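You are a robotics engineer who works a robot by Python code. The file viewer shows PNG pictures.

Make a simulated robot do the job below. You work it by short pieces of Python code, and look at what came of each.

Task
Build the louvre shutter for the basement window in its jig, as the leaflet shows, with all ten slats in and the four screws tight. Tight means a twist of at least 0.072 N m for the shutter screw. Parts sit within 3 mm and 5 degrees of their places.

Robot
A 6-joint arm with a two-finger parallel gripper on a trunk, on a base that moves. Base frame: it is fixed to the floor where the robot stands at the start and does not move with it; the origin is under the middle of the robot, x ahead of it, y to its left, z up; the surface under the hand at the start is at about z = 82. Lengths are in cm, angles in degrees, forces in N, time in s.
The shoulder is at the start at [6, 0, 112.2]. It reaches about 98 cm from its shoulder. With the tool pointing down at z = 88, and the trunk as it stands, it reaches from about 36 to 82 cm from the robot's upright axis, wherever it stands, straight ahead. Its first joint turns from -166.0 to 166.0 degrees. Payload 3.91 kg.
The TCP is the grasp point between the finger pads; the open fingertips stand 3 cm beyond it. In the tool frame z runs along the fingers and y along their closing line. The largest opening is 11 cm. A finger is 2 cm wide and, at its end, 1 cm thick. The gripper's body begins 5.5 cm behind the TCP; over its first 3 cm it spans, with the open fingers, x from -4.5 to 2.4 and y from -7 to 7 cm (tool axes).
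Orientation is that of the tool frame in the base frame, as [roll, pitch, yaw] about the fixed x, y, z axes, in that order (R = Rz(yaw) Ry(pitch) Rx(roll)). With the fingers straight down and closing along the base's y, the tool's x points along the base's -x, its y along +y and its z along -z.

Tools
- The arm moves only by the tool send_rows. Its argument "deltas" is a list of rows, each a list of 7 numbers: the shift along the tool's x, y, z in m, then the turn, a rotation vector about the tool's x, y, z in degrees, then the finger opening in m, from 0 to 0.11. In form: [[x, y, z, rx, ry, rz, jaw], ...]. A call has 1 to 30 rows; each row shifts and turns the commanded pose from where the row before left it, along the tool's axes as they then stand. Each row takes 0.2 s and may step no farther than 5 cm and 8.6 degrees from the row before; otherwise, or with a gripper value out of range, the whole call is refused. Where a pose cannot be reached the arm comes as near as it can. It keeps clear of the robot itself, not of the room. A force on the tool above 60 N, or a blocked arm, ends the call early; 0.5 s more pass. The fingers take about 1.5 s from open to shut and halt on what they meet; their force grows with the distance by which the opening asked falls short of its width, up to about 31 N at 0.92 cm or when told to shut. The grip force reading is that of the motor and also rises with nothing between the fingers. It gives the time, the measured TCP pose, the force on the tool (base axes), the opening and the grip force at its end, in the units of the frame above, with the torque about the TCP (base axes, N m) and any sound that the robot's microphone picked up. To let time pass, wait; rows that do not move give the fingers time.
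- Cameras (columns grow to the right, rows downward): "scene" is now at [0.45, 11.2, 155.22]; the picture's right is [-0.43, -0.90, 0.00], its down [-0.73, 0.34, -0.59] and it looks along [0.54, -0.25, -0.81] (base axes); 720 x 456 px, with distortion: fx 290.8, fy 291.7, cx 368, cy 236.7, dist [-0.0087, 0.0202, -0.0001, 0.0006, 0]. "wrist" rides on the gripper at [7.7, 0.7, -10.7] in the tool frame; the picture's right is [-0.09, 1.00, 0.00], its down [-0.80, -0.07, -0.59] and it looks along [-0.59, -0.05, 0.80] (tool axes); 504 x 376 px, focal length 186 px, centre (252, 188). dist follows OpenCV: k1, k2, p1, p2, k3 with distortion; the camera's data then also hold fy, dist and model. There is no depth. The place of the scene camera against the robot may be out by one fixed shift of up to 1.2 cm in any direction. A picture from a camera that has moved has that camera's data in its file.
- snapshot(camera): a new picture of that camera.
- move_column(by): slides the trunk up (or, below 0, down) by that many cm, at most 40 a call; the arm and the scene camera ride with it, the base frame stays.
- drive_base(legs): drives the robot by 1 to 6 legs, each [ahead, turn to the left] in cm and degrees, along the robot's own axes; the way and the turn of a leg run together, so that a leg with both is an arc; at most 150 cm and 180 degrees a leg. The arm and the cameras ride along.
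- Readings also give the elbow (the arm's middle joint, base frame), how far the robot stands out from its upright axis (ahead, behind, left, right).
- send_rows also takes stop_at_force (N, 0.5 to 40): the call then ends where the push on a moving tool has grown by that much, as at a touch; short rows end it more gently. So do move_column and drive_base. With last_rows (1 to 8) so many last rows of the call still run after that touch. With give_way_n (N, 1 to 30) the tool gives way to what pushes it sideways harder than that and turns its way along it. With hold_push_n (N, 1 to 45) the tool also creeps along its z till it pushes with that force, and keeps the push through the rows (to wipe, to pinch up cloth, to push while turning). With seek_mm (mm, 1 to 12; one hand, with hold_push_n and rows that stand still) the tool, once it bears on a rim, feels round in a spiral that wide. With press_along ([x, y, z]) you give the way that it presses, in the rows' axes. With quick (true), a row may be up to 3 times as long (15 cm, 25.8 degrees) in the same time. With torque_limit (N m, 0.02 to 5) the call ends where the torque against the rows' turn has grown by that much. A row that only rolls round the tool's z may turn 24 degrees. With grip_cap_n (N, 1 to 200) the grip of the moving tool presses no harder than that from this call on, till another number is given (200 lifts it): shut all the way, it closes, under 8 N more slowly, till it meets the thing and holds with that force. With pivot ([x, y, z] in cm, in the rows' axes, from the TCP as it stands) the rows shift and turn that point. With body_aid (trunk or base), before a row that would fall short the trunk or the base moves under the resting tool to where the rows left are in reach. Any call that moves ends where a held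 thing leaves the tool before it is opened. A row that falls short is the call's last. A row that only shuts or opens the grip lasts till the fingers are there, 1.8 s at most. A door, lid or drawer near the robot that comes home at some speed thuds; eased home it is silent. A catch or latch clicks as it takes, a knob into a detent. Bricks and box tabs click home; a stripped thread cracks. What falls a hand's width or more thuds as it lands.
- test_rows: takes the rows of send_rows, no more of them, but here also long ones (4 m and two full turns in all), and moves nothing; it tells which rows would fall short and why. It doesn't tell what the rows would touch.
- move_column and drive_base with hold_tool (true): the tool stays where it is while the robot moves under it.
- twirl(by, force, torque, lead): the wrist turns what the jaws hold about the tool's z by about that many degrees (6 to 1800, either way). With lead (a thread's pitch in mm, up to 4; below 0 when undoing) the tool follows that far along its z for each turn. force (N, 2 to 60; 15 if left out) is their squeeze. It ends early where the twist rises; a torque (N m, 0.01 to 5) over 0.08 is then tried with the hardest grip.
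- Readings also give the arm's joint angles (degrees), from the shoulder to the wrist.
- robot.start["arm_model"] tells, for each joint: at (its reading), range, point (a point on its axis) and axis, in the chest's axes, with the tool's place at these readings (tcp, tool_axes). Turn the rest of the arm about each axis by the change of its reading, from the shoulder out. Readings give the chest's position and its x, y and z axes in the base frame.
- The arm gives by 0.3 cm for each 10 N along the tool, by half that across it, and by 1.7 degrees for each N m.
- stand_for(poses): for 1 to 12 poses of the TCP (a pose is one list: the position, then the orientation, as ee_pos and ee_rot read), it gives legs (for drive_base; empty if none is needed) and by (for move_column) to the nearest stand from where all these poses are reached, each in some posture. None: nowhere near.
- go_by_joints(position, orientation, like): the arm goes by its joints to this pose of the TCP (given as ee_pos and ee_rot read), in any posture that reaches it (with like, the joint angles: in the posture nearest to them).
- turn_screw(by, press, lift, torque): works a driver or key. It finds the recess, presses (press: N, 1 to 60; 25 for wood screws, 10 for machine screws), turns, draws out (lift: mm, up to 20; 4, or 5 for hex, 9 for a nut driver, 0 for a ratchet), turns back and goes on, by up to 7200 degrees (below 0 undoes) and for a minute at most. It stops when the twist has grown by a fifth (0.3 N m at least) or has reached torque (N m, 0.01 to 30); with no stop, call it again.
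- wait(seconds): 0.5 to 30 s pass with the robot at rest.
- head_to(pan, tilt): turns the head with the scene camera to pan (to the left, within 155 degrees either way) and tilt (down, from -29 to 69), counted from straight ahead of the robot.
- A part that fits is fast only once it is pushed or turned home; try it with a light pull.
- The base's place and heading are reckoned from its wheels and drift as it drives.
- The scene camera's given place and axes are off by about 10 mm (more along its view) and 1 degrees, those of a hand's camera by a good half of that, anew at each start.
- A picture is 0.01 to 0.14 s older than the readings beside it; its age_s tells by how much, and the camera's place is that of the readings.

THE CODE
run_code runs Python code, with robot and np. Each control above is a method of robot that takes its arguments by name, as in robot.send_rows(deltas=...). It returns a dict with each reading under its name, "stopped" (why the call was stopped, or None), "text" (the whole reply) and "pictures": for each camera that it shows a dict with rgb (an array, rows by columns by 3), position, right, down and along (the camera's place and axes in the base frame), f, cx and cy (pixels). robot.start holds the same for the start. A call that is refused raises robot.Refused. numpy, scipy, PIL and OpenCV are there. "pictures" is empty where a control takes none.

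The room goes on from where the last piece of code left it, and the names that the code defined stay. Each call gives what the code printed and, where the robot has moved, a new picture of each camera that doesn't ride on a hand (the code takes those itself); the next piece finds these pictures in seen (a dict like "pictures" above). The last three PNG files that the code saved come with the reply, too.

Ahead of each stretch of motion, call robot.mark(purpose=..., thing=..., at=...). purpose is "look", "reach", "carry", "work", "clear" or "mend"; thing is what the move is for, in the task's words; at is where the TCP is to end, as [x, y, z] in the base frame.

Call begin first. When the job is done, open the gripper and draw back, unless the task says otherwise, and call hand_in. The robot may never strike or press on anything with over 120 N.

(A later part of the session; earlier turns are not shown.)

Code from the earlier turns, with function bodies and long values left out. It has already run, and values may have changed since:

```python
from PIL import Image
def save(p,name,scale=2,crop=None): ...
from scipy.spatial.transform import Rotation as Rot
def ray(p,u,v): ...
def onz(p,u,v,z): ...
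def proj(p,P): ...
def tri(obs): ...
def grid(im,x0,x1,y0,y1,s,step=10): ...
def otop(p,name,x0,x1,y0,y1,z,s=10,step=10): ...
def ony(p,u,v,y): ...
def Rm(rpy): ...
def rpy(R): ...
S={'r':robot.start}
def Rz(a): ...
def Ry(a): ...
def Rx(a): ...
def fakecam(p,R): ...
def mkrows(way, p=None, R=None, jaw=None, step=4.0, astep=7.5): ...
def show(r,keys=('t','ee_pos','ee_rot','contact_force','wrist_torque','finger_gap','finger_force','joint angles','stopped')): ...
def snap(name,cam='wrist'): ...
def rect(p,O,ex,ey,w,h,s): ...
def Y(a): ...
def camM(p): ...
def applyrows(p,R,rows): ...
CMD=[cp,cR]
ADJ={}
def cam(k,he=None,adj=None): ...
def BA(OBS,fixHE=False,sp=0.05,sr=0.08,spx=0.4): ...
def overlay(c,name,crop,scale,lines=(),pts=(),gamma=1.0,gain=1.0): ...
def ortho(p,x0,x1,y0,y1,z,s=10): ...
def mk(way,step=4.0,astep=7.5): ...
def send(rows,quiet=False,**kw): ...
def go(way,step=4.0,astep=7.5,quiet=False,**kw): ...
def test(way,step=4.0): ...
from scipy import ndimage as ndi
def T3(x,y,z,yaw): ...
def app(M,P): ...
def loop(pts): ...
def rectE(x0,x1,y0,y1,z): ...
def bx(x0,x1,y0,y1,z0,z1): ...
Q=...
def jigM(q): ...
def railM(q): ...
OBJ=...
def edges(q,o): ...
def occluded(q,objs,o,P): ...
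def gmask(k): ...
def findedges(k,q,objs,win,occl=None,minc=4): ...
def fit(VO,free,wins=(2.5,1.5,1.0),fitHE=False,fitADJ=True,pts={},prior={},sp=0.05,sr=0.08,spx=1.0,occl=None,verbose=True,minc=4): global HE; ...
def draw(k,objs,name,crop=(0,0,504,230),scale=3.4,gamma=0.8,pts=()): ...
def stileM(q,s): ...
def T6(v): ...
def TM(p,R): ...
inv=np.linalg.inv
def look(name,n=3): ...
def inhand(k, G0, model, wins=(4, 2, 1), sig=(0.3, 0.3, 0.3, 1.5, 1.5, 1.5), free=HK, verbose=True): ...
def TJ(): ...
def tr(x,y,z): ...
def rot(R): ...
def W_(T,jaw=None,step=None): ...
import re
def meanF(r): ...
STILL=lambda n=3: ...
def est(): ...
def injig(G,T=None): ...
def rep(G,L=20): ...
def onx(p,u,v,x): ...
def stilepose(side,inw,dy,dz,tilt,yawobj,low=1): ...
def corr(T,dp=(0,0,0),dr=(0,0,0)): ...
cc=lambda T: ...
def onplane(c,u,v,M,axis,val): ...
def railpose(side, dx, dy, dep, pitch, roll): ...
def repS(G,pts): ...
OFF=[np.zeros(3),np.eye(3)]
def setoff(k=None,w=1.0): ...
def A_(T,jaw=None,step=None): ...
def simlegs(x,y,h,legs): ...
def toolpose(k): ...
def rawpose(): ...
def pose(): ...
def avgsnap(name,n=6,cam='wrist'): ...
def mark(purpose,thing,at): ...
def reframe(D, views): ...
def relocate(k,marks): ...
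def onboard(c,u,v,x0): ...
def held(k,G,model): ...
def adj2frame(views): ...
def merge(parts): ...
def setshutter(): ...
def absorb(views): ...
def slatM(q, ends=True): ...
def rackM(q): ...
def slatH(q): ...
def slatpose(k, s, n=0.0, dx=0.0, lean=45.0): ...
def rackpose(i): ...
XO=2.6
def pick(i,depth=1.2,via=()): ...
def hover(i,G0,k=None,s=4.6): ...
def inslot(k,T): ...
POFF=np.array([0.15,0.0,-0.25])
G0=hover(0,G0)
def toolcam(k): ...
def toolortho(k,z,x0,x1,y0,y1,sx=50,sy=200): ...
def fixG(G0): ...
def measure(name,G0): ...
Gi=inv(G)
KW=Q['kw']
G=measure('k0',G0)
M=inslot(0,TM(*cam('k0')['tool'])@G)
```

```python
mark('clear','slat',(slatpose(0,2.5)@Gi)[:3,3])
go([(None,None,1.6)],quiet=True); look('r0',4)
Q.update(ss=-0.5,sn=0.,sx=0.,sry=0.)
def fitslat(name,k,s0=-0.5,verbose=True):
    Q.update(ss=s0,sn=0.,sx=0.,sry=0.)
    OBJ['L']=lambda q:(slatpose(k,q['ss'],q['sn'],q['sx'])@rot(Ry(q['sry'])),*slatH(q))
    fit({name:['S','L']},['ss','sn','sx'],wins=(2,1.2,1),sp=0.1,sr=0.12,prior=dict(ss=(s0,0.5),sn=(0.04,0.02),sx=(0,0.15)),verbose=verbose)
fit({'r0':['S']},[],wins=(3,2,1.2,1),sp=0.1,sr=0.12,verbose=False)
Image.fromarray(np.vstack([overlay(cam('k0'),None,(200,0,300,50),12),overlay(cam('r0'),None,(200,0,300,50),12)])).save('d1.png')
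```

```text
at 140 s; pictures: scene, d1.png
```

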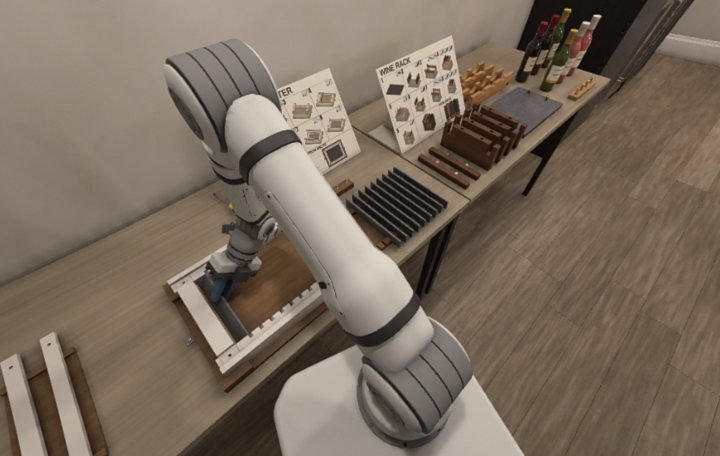

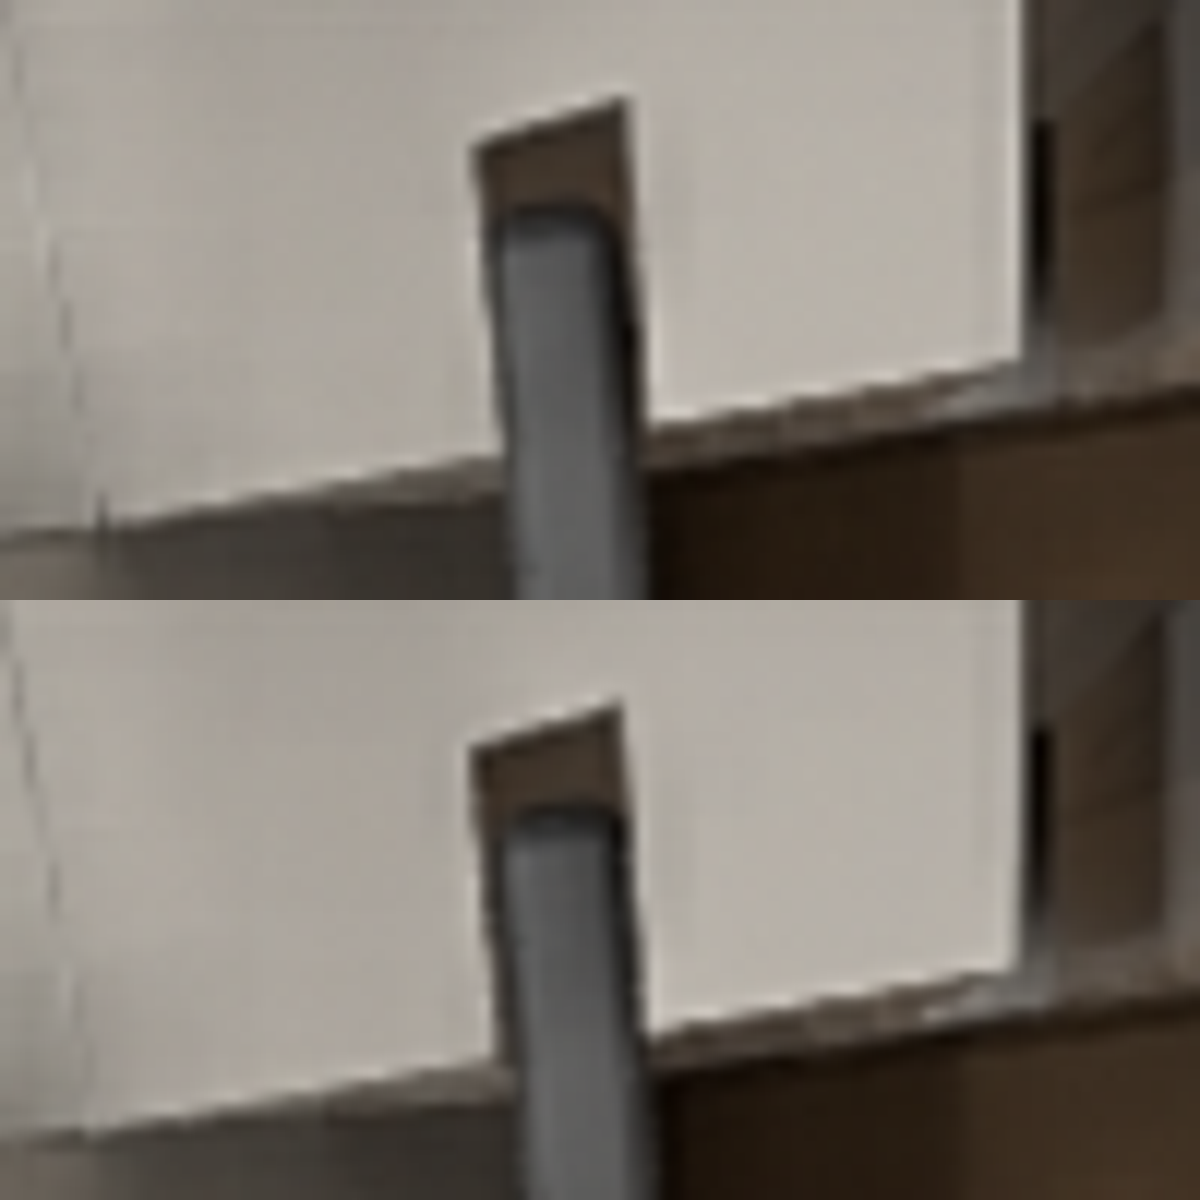

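```python
def pick(i,depth=1.2,out=3.0):
    Tg=rackpose(i)@tr(XO,0,3-depth)@rot(Y(180)); Tg[:3,3]+=POFF
    p=CMD[0]-out*CMD[1][:,2]; top=Tg[:3,3]+[0,0,5.5]; mid=(p+top)/2; mid[2]=96
    Rmid=Rot.from_rotvec(0.6*Rot.from_matrix(Tg[:3,:3]@CMD[1].T).as_rotvec()).as_matrix()@CMD[1]
    mark('reach','slat',Tg[:3,3])
    go([(p,None,1.6,1.5),(mid,Rmid,None),(top,Tg[:3,:3],None),(Tg[:3,3],None,None,1.4),(None,None,None)],quiet=True)
    k='p%d'%i; look(k,2)
    fit({k:['K']},[],wins=(3,1.5,1),sp=0.08,sr=0.1,verbose=False)
    G0=inv(TM(*cam(k)['tool']))@rackpose(i); print('pick',i,'slat in tool',G0[:3,3],rpy(G0[:3,:3]),'adj',ADJ[k],'F',S['r']['contact_force'])
    return G0
def endx(name,z):
    # far end of the held slat in the tool frame, from the picture
    im,xs,ys=toolortho(name,z+0.15,8.0,9.55,-0.12,0.12,100,50); g=ndi.gaussian_filter1d(im.astype(float).mean((1,2)),3,order=1); j=np.argmin(g[8:])+8
    return xs[j],g[j]
POFF=np.array([0.25,0.0,-0.25])
G0=pick(1); G0=hover(1,fixG(G0)); G=measure('i1',G0); inslot(1,TM(*cam('i1')['tool'])@G); print('end',endx('i1',G[2,3]),G[0,3]+11.85,'slat0',endx('i0',1.77))
fitslat('i1',0); draw('i1',['H','S','L'],'d1.png',(150,0,360,130),8)
```

```text
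pick 1 slat in tool [-3.074 -0.013  1.759] [179.751  -0.297  -0.035] adj [ 0.088  0.043  0.123  0.062 -0.033  0.031] F [-0.6, 0.3, 0.7]
   gap 0.49 30.9
t: 149.1 | ee_pos: [42.53, -21.65, 91.13] | ee_rot: [-134.9, -0.1, -0.5] | contact_force: [-0.1, -0.7, -0.4] | wrist_torque: [-0.02, -0.02, 0.04] | finger_gap: 0.49 | finger_force: 30.7 | joint angles: [-10.5, 43.1, 0.0, 115.7, 64.1, 51.2, 117.3] | stopped: None
   >> joints allow a turn about the tool's z of: [50.0, -290.0]
   meas-cmd [-0.044 -0.057  0.197] [ 0.173 -0.01   0.039]
   adj [ 0.057 -0.099 -0.098  0.011 -0.063 -0.063]
   bottom ends (x, -n, s): far [11.828  0.03   1.388] near [-11.872   0.12    1.347] rot [ 0.057 -0.1   -0.215]
end (np.float64(8.82), np.float64(-10.744613620420973)) 8.735681527554416 slat0 (np.float64(8.98), np.float64(-9.693503613589023))
ss=-0.50(0.20)  sn=0.03(0.02)  sx=-0.00(0.15)
i1/S:n811 med0.25  i1/L:n151 med0.26
{'i1': array([ 0.055, -0.101, -0.103,  0.022, -0.087, -0.059])}
at 149 s; pictures: scene, d1.png
```

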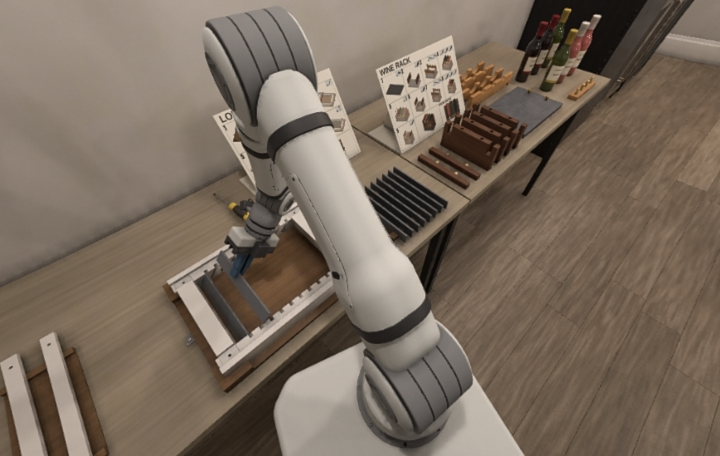

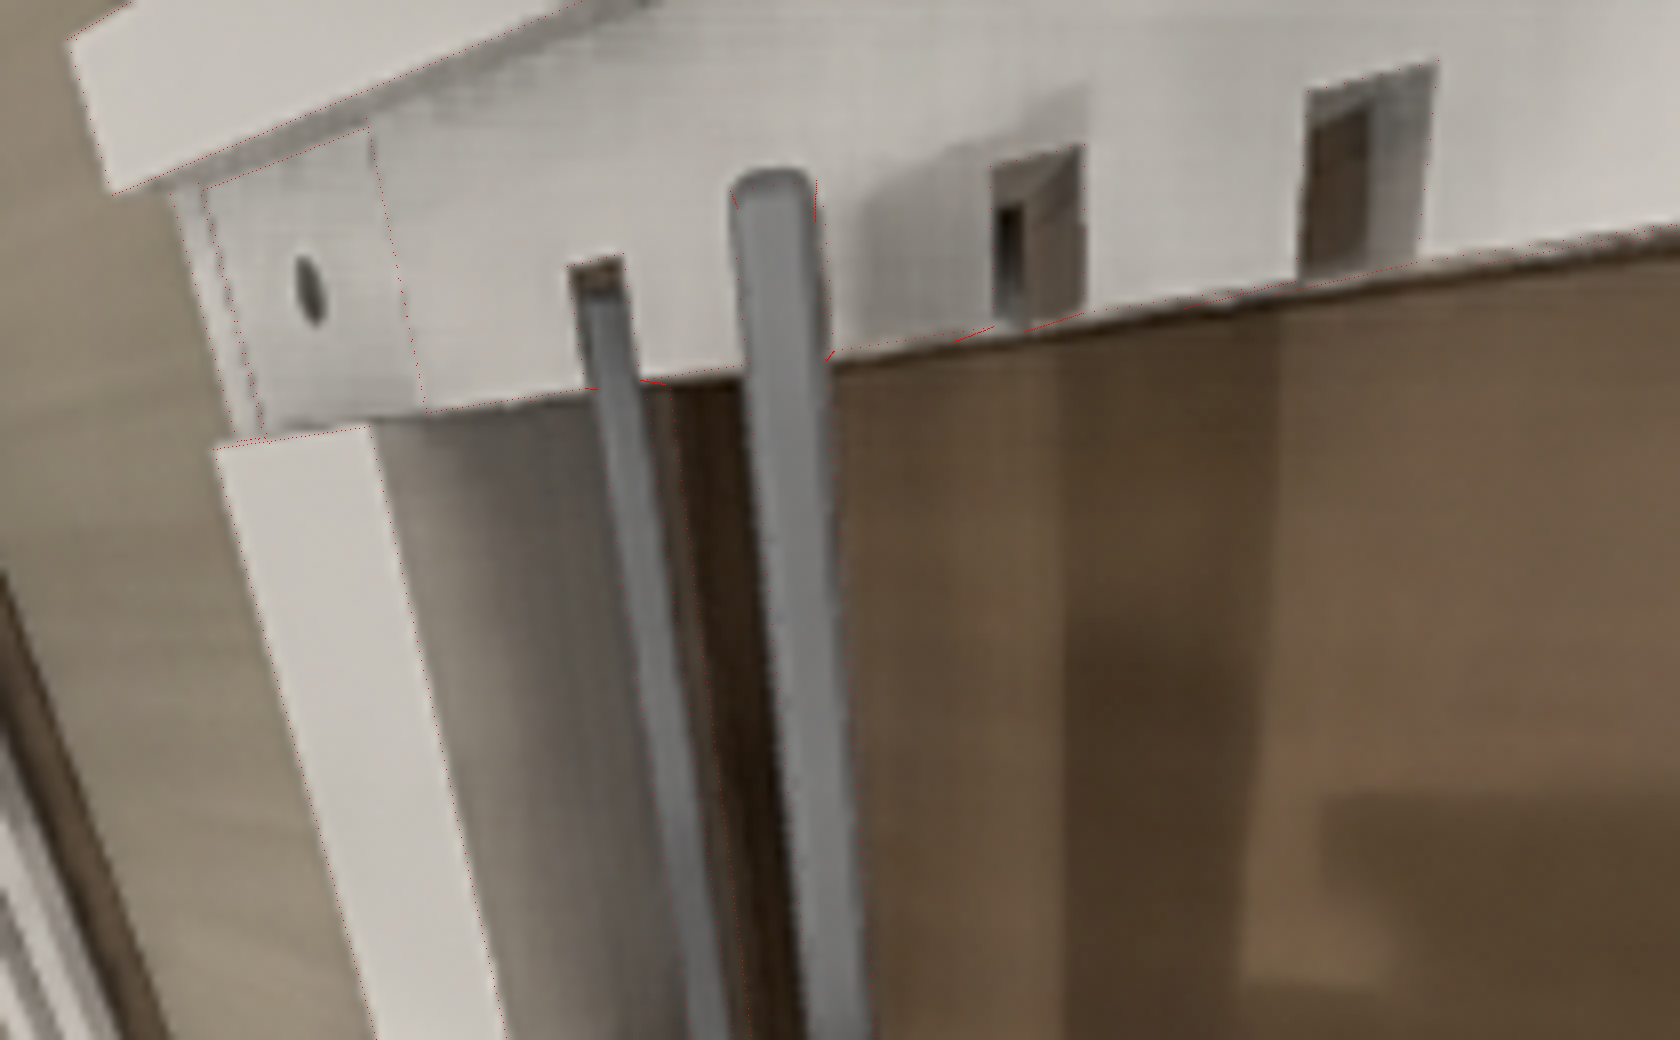

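```python
def measure(name,G0,useend=True):
    look(name,3); G=TM(G0[:3,3].copy(),Rm([180,rpy(G0[:3,:3])[1],0])); G[1,3]=0
    if useend:
        e,g=endx(name,G[2,3]); d=e-11.86-G[0,3]
        if abs(d)<0.2 and g<-3: G[0,3]+=0.8*d
        else: print('   end check off',d,g)
    held(name,G,slatH); fit({name:['S']},[],wins=(3,2,1.2,1),sp=0.1,sr=0.12,occl=['H'],verbose=False); held(name,G,slatH); print('   adj',ADJ[name])
    return G
def insert(k,G,name,send_=-0.75):
    inslot(k,TM(*cam(name)['tool'])@G); setoff(name); Gi=inv(G)
    OFF[1]=Rot.from_rotvec(0.6*Rot.from_matrix(OFF[1]).as_rotvec()).as_matrix()
    r=go([A_(slatpose(k,KW+0.2,-0.15)@Gi,None,0.5),A_(slatpose(k,KW-0.05,0.06)@Gi,None,0.17),A_(slatpose(k,KW-0.75,0.04)@Gi,None,0.25),A_(slatpose(k,send_+0.3,0.04)@Gi,None,0.5),A_(slatpose(k,send_,0.04)@Gi,None,0.15)]+STILL(2),stop_at_force=7)
    G2=measure('k%d'%k,G,False); M=inslot(k,TM(*cam('k%d'%k)['tool'])@G2); print('   top',M[:3,3])
    return r,M
G=measure('i1',G0); r,M=insert(1,G,'i1'); draw('k1',['H','S'],'d1.png',(150,0,360,130),8)
```

```text
adj [ 0.057 -0.1   -0.099  0.013 -0.064 -0.064]
   bottom ends (x, -n, s): far [11.891  0.03   1.388] near [-11.808   0.119   1.347] rot [ 0.059 -0.1   -0.215]
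   OFF [-0.009  0.06  -0.142] [-0.132  0.038  0.062]
t: 153.3 | ee_pos: [42.6, -18.1, 87.6] | ee_rot: [-134.9, -0.1, -0.4] | contact_force: [0.8, -1.7, 1.9] | wrist_torque: [-0.03, 0.2, 0.2] | finger_gap: 0.49 | finger_force: 30.9 | joint angles: [-14.8, 47.9, 0.0, 115.0, 70.8, 48.3, 113.0] | stopped: stopped in row 18: the force on the tool changed by as much as was asked; the commanded pose now lies on the row's line, as far along as the tool got
   >> joints allow a turn about the tool's z of: [60.0, -280.0] / stopped in row 18: the force on the tool changed by as much as was asked; the commanded pose now lies on the row's line, as far along as the tool got
   meas-cmd [0. 0. 0.] [0. 0. 0.]
   adj [-0.014 -0.041 -0.211  0.001  0.013  0.003]
   bottom ends (x, -n, s): far [11.909 -0.063 -3.785] near [-11.791  -0.018  -3.779] rot [ 0.049  0.014 -0.108]
   top [ 0.06  -0.043 -0.462]
at 153 s; pictures: scene, d1.png
```

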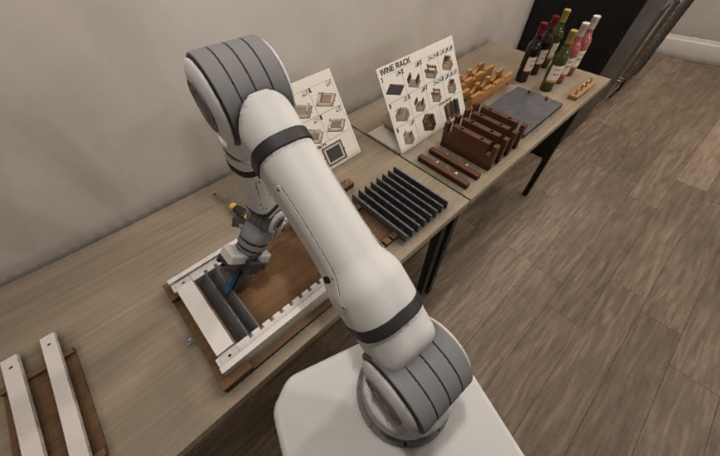

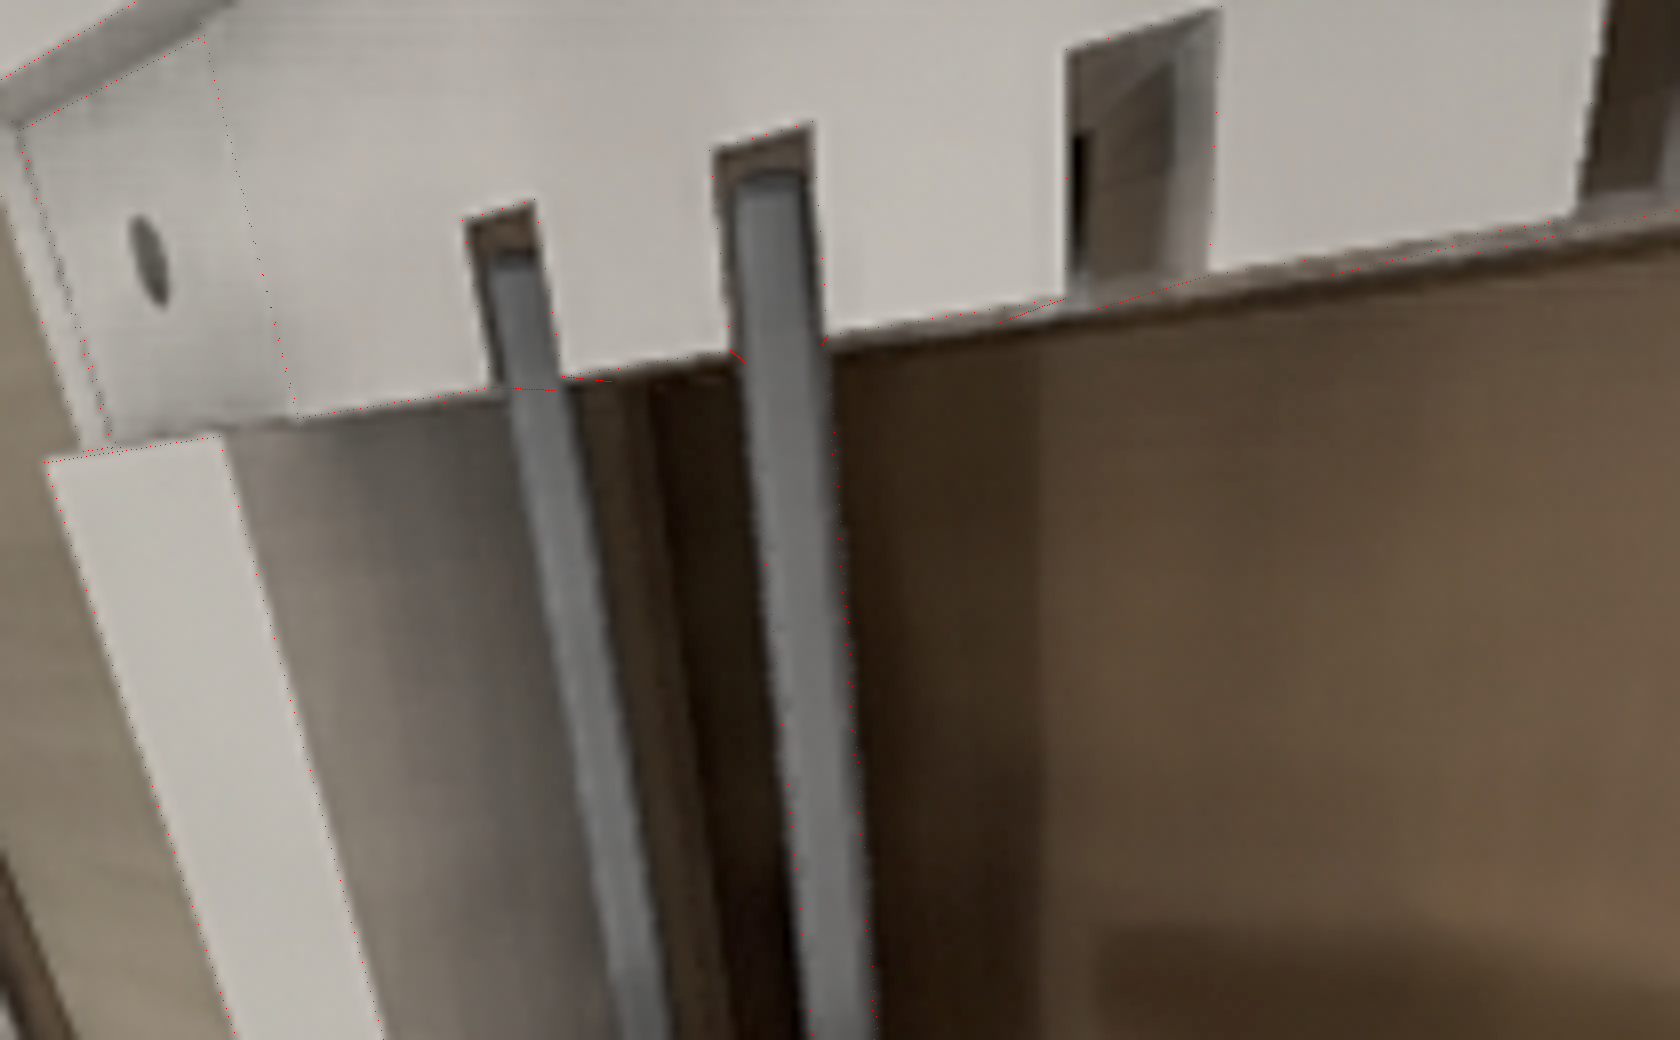

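```python
def send(rows,quiet=False,**kw):
    for i in range(0,len(rows),30):
        ch=rows[i:i+30]; p0,R0_=CMD[0].copy(),CMD[1].copy()
        r=robot.send_rows(deltas=ch,**kw); S['r']=r; S['jaw']=ch[-1][6]*100
        CMD[0],CMD[1]=applyrows(p0,R0_,ch)
        p,R=pose()
        m=re.search(r'stopped in row (\d+)',r['stopped'] or '')
        if m and "row's line" in r['stopped']:
            n=int(m.group(1))
            while n>1 and np.linalg.norm(ch[n-1][:3])<1e-6: n-=1
            a,Ra=applyrows(p0,R0_,ch[:n-1]); b,Rb=applyrows(p0,R0_,ch[:n]); d=(b-a)/max(1e-9,np.linalg.norm(b-a))
            CMD[0],CMD[1]=a+d*((p-a)@d),Ra; S['jaw']=ch[n-1][6]*100
        elif r['stopped'] or any(k in kw for k in('hold_push_n','give_way_n','pivot')):
            CMD[0],CMD[1]=p,R
        if r['stopped']: break
    if not quiet or r['stopped']:
        show(r); print('   meas-cmd',p-CMD[0],Rot.from_matrix(R@CMD[1].T).as_rotvec(degrees=True))
    return r
a,Ra,_=A_(slatpose(1,0,0.04)@inv(G)); d=slatpose(1,0)[:3,2]; p,_R=pose(); CMD[0]=a+d*((p-a)@d); CMD[1]=Ra
def release(k):
    mark('clear','slat',CMD[0]-3*CMD[1][:,2]); go([(None,None,1.6)],quiet=True)
def doslat(k,depth=1.2,send_=-0.55):
    G0=pick(k,depth)
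    if abs(G0[1,3])>0.3 or abs(G0[2,3]-(3-depth))>0.3: print('pick off'); return False
    OFF[0]=np.array([0.0,0.03,-0.15]); OFF[1]=np.eye(3)
    G0=hover(k,fixG(G0))
    if not 0.4<S['r']['finger_gap']<0.6: print('gap off'); return False
    G=measure('i%d'%k,G0); S['G']=G
    r,M=insert(k,G,'i%d'%k,send_)
    return M[2,3]<send_+0.3
for k in(2,3):
    release(k-1); ok=doslat(k)
    if not ok: break
draw('k%d'%k,['H','S'],'d1.png',(130,0,360,130),7)
```

```text
pick 2 slat in tool [-2.974  0.246  1.584] [179.55    0.076  -0.018] adj [ 0.109  0.035  0.069  0.073 -0.023 -0.01 ] F [0.5, -0.3, -0.4]
   gap 0.51 30.8
t: 162.7 | ee_pos: [42.48, -23.91, 90.78] | ee_rot: [-134.9, 0.0, -0.1] | contact_force: [-0.2, -1.1, -0.8] | wrist_torque: [-0.03, 0.03, -0.02] | finger_gap: 0.51 | finger_force: 31.3 | joint angles: [-7.8, 44.1, 0.0, 114.5, 61.4, 52.4, 116.9] | stopped: None
   >> joints allow a turn about the tool's z of: [50.0, -290.0]
   meas-cmd [-0.02   0.279  0.029] [ 0.1   -0.053  0.013]
   adj [ 0.082 -0.072 -0.143 -0.015  0.097  0.05 ]
   bottom ends (x, -n, s): far [11.992  0.157  0.879] near [-11.708   0.163   0.913] rot [ 0.104  0.082 -0.016]
   OFF [-0.113 -0.281  0.089] [-0.103 -0.07  -0.047]
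t: 165.9 | ee_pos: [42.24, -21.57, 88.26] | ee_rot: [-134.9, 0.6, -0.1] | contact_force: [0.0, -1.5, 2.3] | wrist_torque: [0.01, 0.3, 0.1] | finger_gap: 0.51 | finger_force: 31.2 | joint angles: [-10.5, 47.0, 0.0, 114.6, 65.2, 50.5, 114.7] | stopped: stopped in row 13: the force on the tool changed by as much as was asked; the commanded pose now lies on the row's line, as far along as the tool got
   >> joints allow a turn about the tool's z of: [50.0, -280.0] / stopped in row 13: the force on the tool changed by as much as was asked; the commanded pose now lies on the row's line, as far along as the tool got
   meas-cmd [-0.117  0.198  0.198] [0.159 0.588 0.041]
   adj [ 0.027 -0.073 -0.071 -0.036  0.156  0.042]
   bottom ends (x, -n, s): far [11.686 -0.026 -2.538] near [-12.012   0.171  -2.319] rot [ 0.081  0.529 -0.474]
   top [-0.132  0.067  0.892]
at 166 s; pictures: scene, d1.png
```

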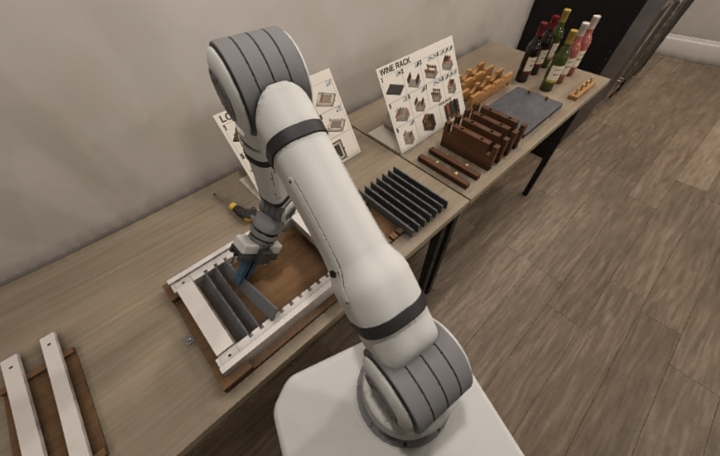

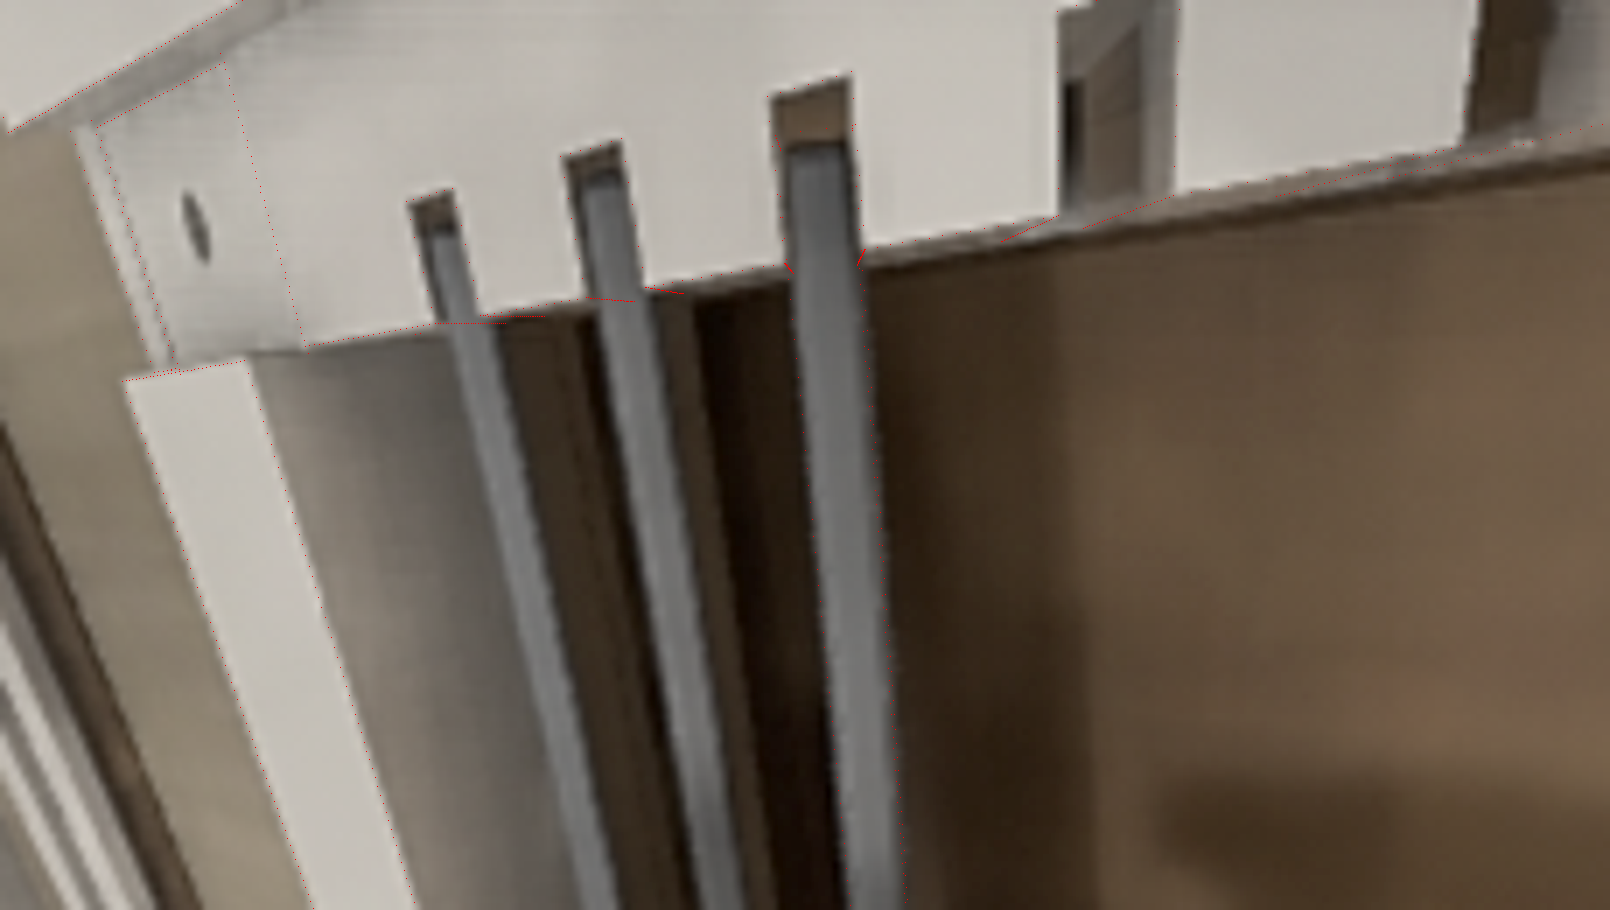

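```python
G=S['G']; Tt=TM(*cam('k2')['tool'])
def pivoted(G,th):
    c=np.array([0,0,(G[2,3]+3)/2]); return tr(*c)@rot(Ry(th))@tr(*-c)@G
for th in(-10,10):
    M=inv(slatpose(2,0))@Tt@pivoted(G,th); print(th,[app(M,p) for p in((-11.85,0,-KW),(11.85,0,-KW),(11.85,0,0))])
th=min(np.arange(-12,12,0.1),key=lambda t:abs(app(inv(slatpose(2,0))@Tt@pivoted(G,t),(-11.75,0,-KW))[2]-0.27)); print(th)
Gp=pivoted(G,th); held('k2',Gp,slatH)
print('far top corner: model',app(Gp,(11.85,0,-0.15)),'seen',endx('k2',app(Gp,(11.85,0,0))[2]))
def slatpose2(k,sn,sf,nn,nf,dx):
    # bottom corners: near/far along the slot (sn, sf) and toward the lower wall (nn, nf)
    return slatpose(k,0)@tr(dx,-(nn+nf)/2,(sn+sf)/2)@rot(Rz(np.degrees((nn-nf)/23.7))@Ry(np.degrees((sn-sf)/23.7)))@tr(0,0,KW)
M=inv(slatpose(2,0))@slatpose2(2,0.6,-0.7,-0.1,0.02,0.0); print([app(M,p) for p in((-11.85,0,-KW),(11.85,0,-KW))])
draw('k2',['H'],'d1.png',(180,0,320,215),5)
```

```text
-10 [array([-12.216,   0.169,   0.294]), array([11.085, -0.019, -4.037]), array([11.691, -0.028, -0.773])]
10 [array([-11.357,   0.169,  -4.857]), array([12.019, -0.031, -0.957]), array([11.472, -0.031,  2.318])]
-10.000000000000007
far top corner: model [8.856 0.    3.271] seen (np.float64(9.31), np.float64(-14.694519918621374))
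[array([-11.832,   0.1  ,   0.6  ]), array([11.832, -0.02 , -0.7  ])]
at 166 s; pictures: d1.png
```

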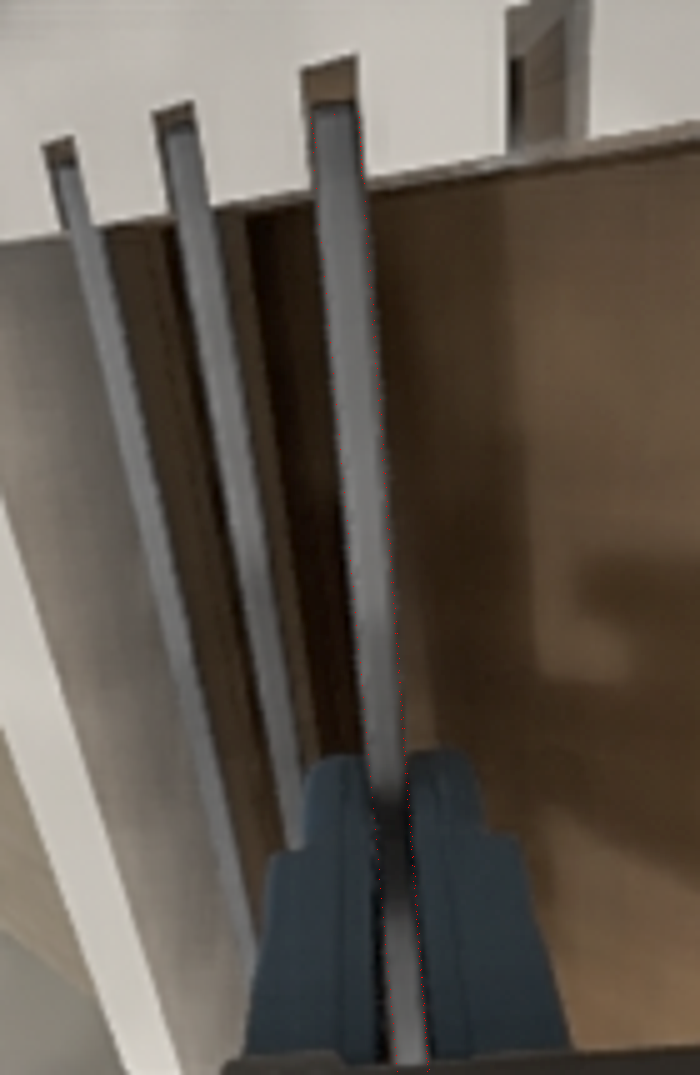

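```python
Gp=pivoted(G,-9.4); Gi=inv(Gp); OFF[0]=np.array([0.0,-0.26,0.03]); OFF[1]=np.eye(3)
mark('mend','slat',(slatpose(2,-0.5)@Gi)[:3,3])
r=go([A_(slatpose2(2,0.6,-3.0,-0.12,0.02,-0.25)@Gi,None,0.3),A_(slatpose2(2,0.7,-0.7,-0.1,0.02,0.02)@Gi,None,0.3)]+STILL(2),stop_at_force=7)
look('m2',3); held('m2',Gp,slatH); fit({'m2':['S']},[],wins=(3,2,1.2,1),sp=0.1,sr=0.12,occl=['H']); held('m2',Gp,slatH)
M=inslot(2,TM(*cam('m2')['tool'])@Gp); draw('m2',['H','S'],'d1.png',(150,0,360,130),8)
```

```text
t: 168.2 | ee_pos: [42.47, -23.2, 89.97] | ee_rot: [-134.8, -3.8, -4.6] | contact_force: [0.6, 0.0, 0.0] | wrist_torque: [0.02, -0.04, 0.01] | finger_gap: 0.51 | finger_force: 31.1 | joint angles: [-8.1, 43.6, 0.0, 118.7, 71.5, 48.5, 108.6] | stopped: None
   >> mean force: [-0.04, 0.29, -0.8] / joints allow a turn about the tool's z of: [60.0, -280.0]
   meas-cmd [0.076 0.291 0.132] [ 0.075  0.186 -0.017]

m2/S:n831 med0.13
{'m2': array([ 0.004, -0.13 , -0.087, -0.015,  0.109, -0.075])}
   bottom ends (x, -n, s): far [11.865 -0.039 -0.547] near [-11.788   0.202   0.927] rot [ 0.055  3.567 -0.584]
at 168 s; pictures: scene, d1.png
```

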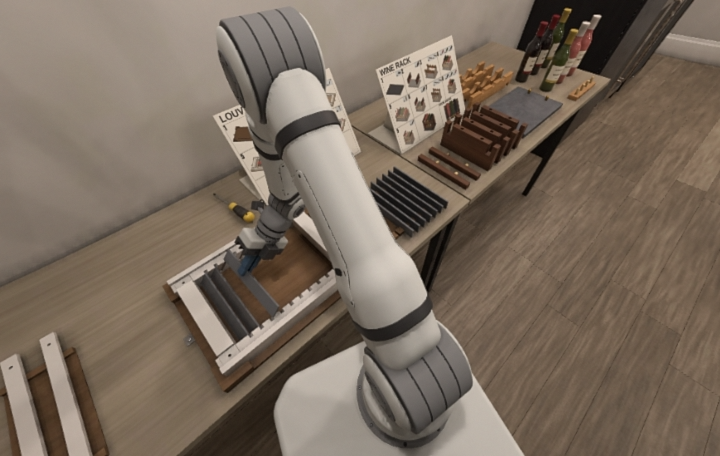

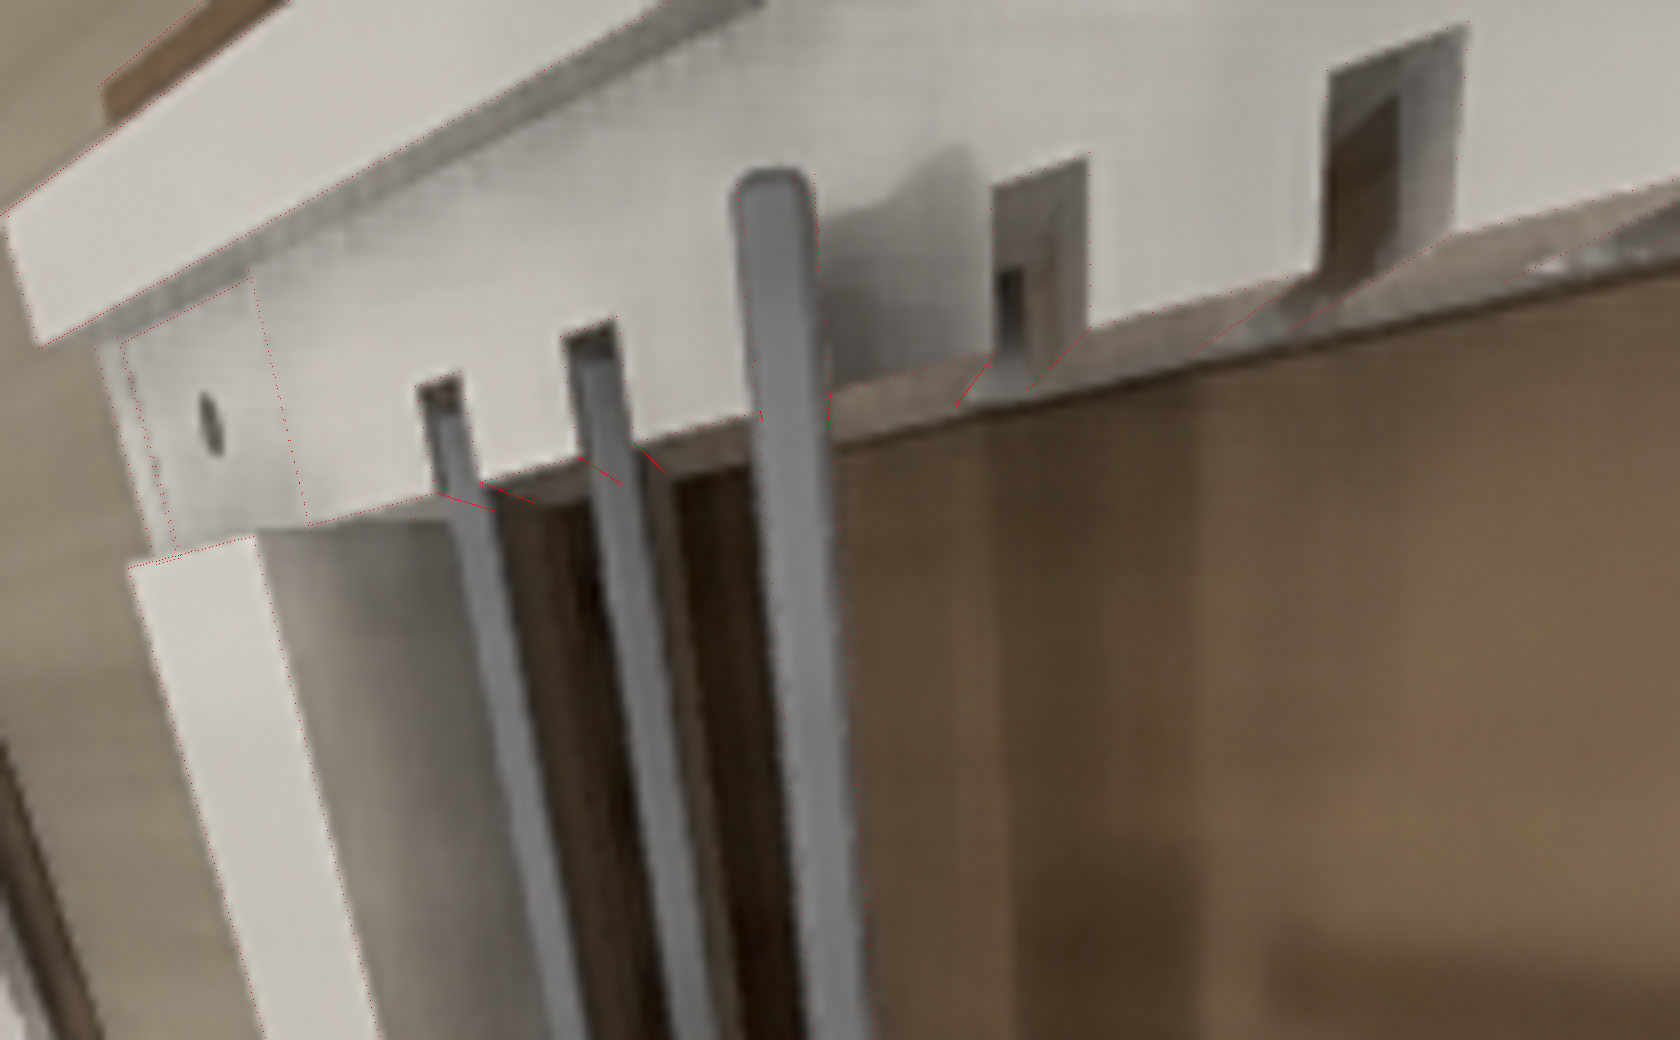

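```python
setoff('m2')
r=go([A_(slatpose2(2,0.2,-0.8,-0.12,0.03,0.03)@Gi,None,0.15),A_(slatpose2(2,-0.1,-0.85,0.16,0.03,0.03)@Gi,None,0.08),A_(slatpose2(2,-0.9,-0.9,0.1,0.04,0.02)@Gi,None,0.15)]+STILL(2),stop_at_force=5)
```

```text
OFF [-0.033 -0.148 -0.113] [-0.055 -0.339  0.082]
t: 170.7 | ee_pos: [42.09, -22.77, 89.26] | ee_rot: [-134.5, -6.8, -6.7] | contact_force: [0.4, 0.4, 1.0] | wrist_torque: [0.07, 0.01, 0.02] | finger_gap: 0.51 | finger_force: 31.4 | joint angles: [-8.6, 43.9, 0.0, 121.3, 79.0, 46.8, 101.2] | stopped: None
   >> mean force: [0.87, 1.53, 1.73] / joints allow a turn about the tool's z of: [70.0, -270.0]
   meas-cmd [0.011 0.148 0.151] [ 0.147  0.208 -0.081]
at 171 s; pictures: scene
```

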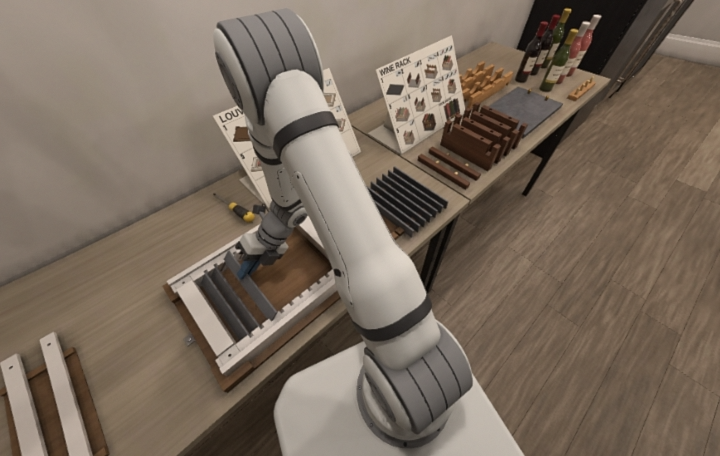

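```python
r=go([A_(slatpose(2,-0.2,0.02)@Gi,None,0.5),A_(slatpose(2,-0.55,0.02)@Gi,None,0.15)]+STILL(2),stop_at_force=7)
look('m2',3); held('m2',Gp,slatH); fit({'m2':['S']},[],wins=(3,2,1.2,1),sp=0.1,sr=0.12,occl=['H'],verbose=False); held('m2',Gp,slatH)
M=inslot(2,TM(*cam('m2')['tool'])@Gp); draw('m2',['H','S'],'d1.png',(150,0,360,130),8)
save(avgsnap('sc',3,'scene'),'d2.png',9,crop=(170,250,330,380))
```

```text
t: 173.1 | ee_pos: [42.09, -20.62, 87.21] | ee_rot: [-134.4, -6.3, -6.4] | contact_force: [1.5, 0.8, 4.9] | wrist_torque: [0.03, 0.17, 0.08] | finger_gap: 0.51 | finger_force: 30.8 | joint angles: [-11.3, 46.7, 0.0, 120.9, 83.3, 45.9, 98.4] | stopped: None
   >> mean force: [0.7, 0.32, 3.66] / joints allow a turn about the tool's z of: [70.0, -270.0]
   meas-cmd [0.025 0.167 0.17 ] [0.3   0.592 0.333]
   bottom ends (x, -n, s): far [11.754 -0.049 -3.847] near [-11.945  -0.059  -3.636] rot [0.102 0.51  0.023]
at 173 s; pictures: scene, d1.png, d2.png
```

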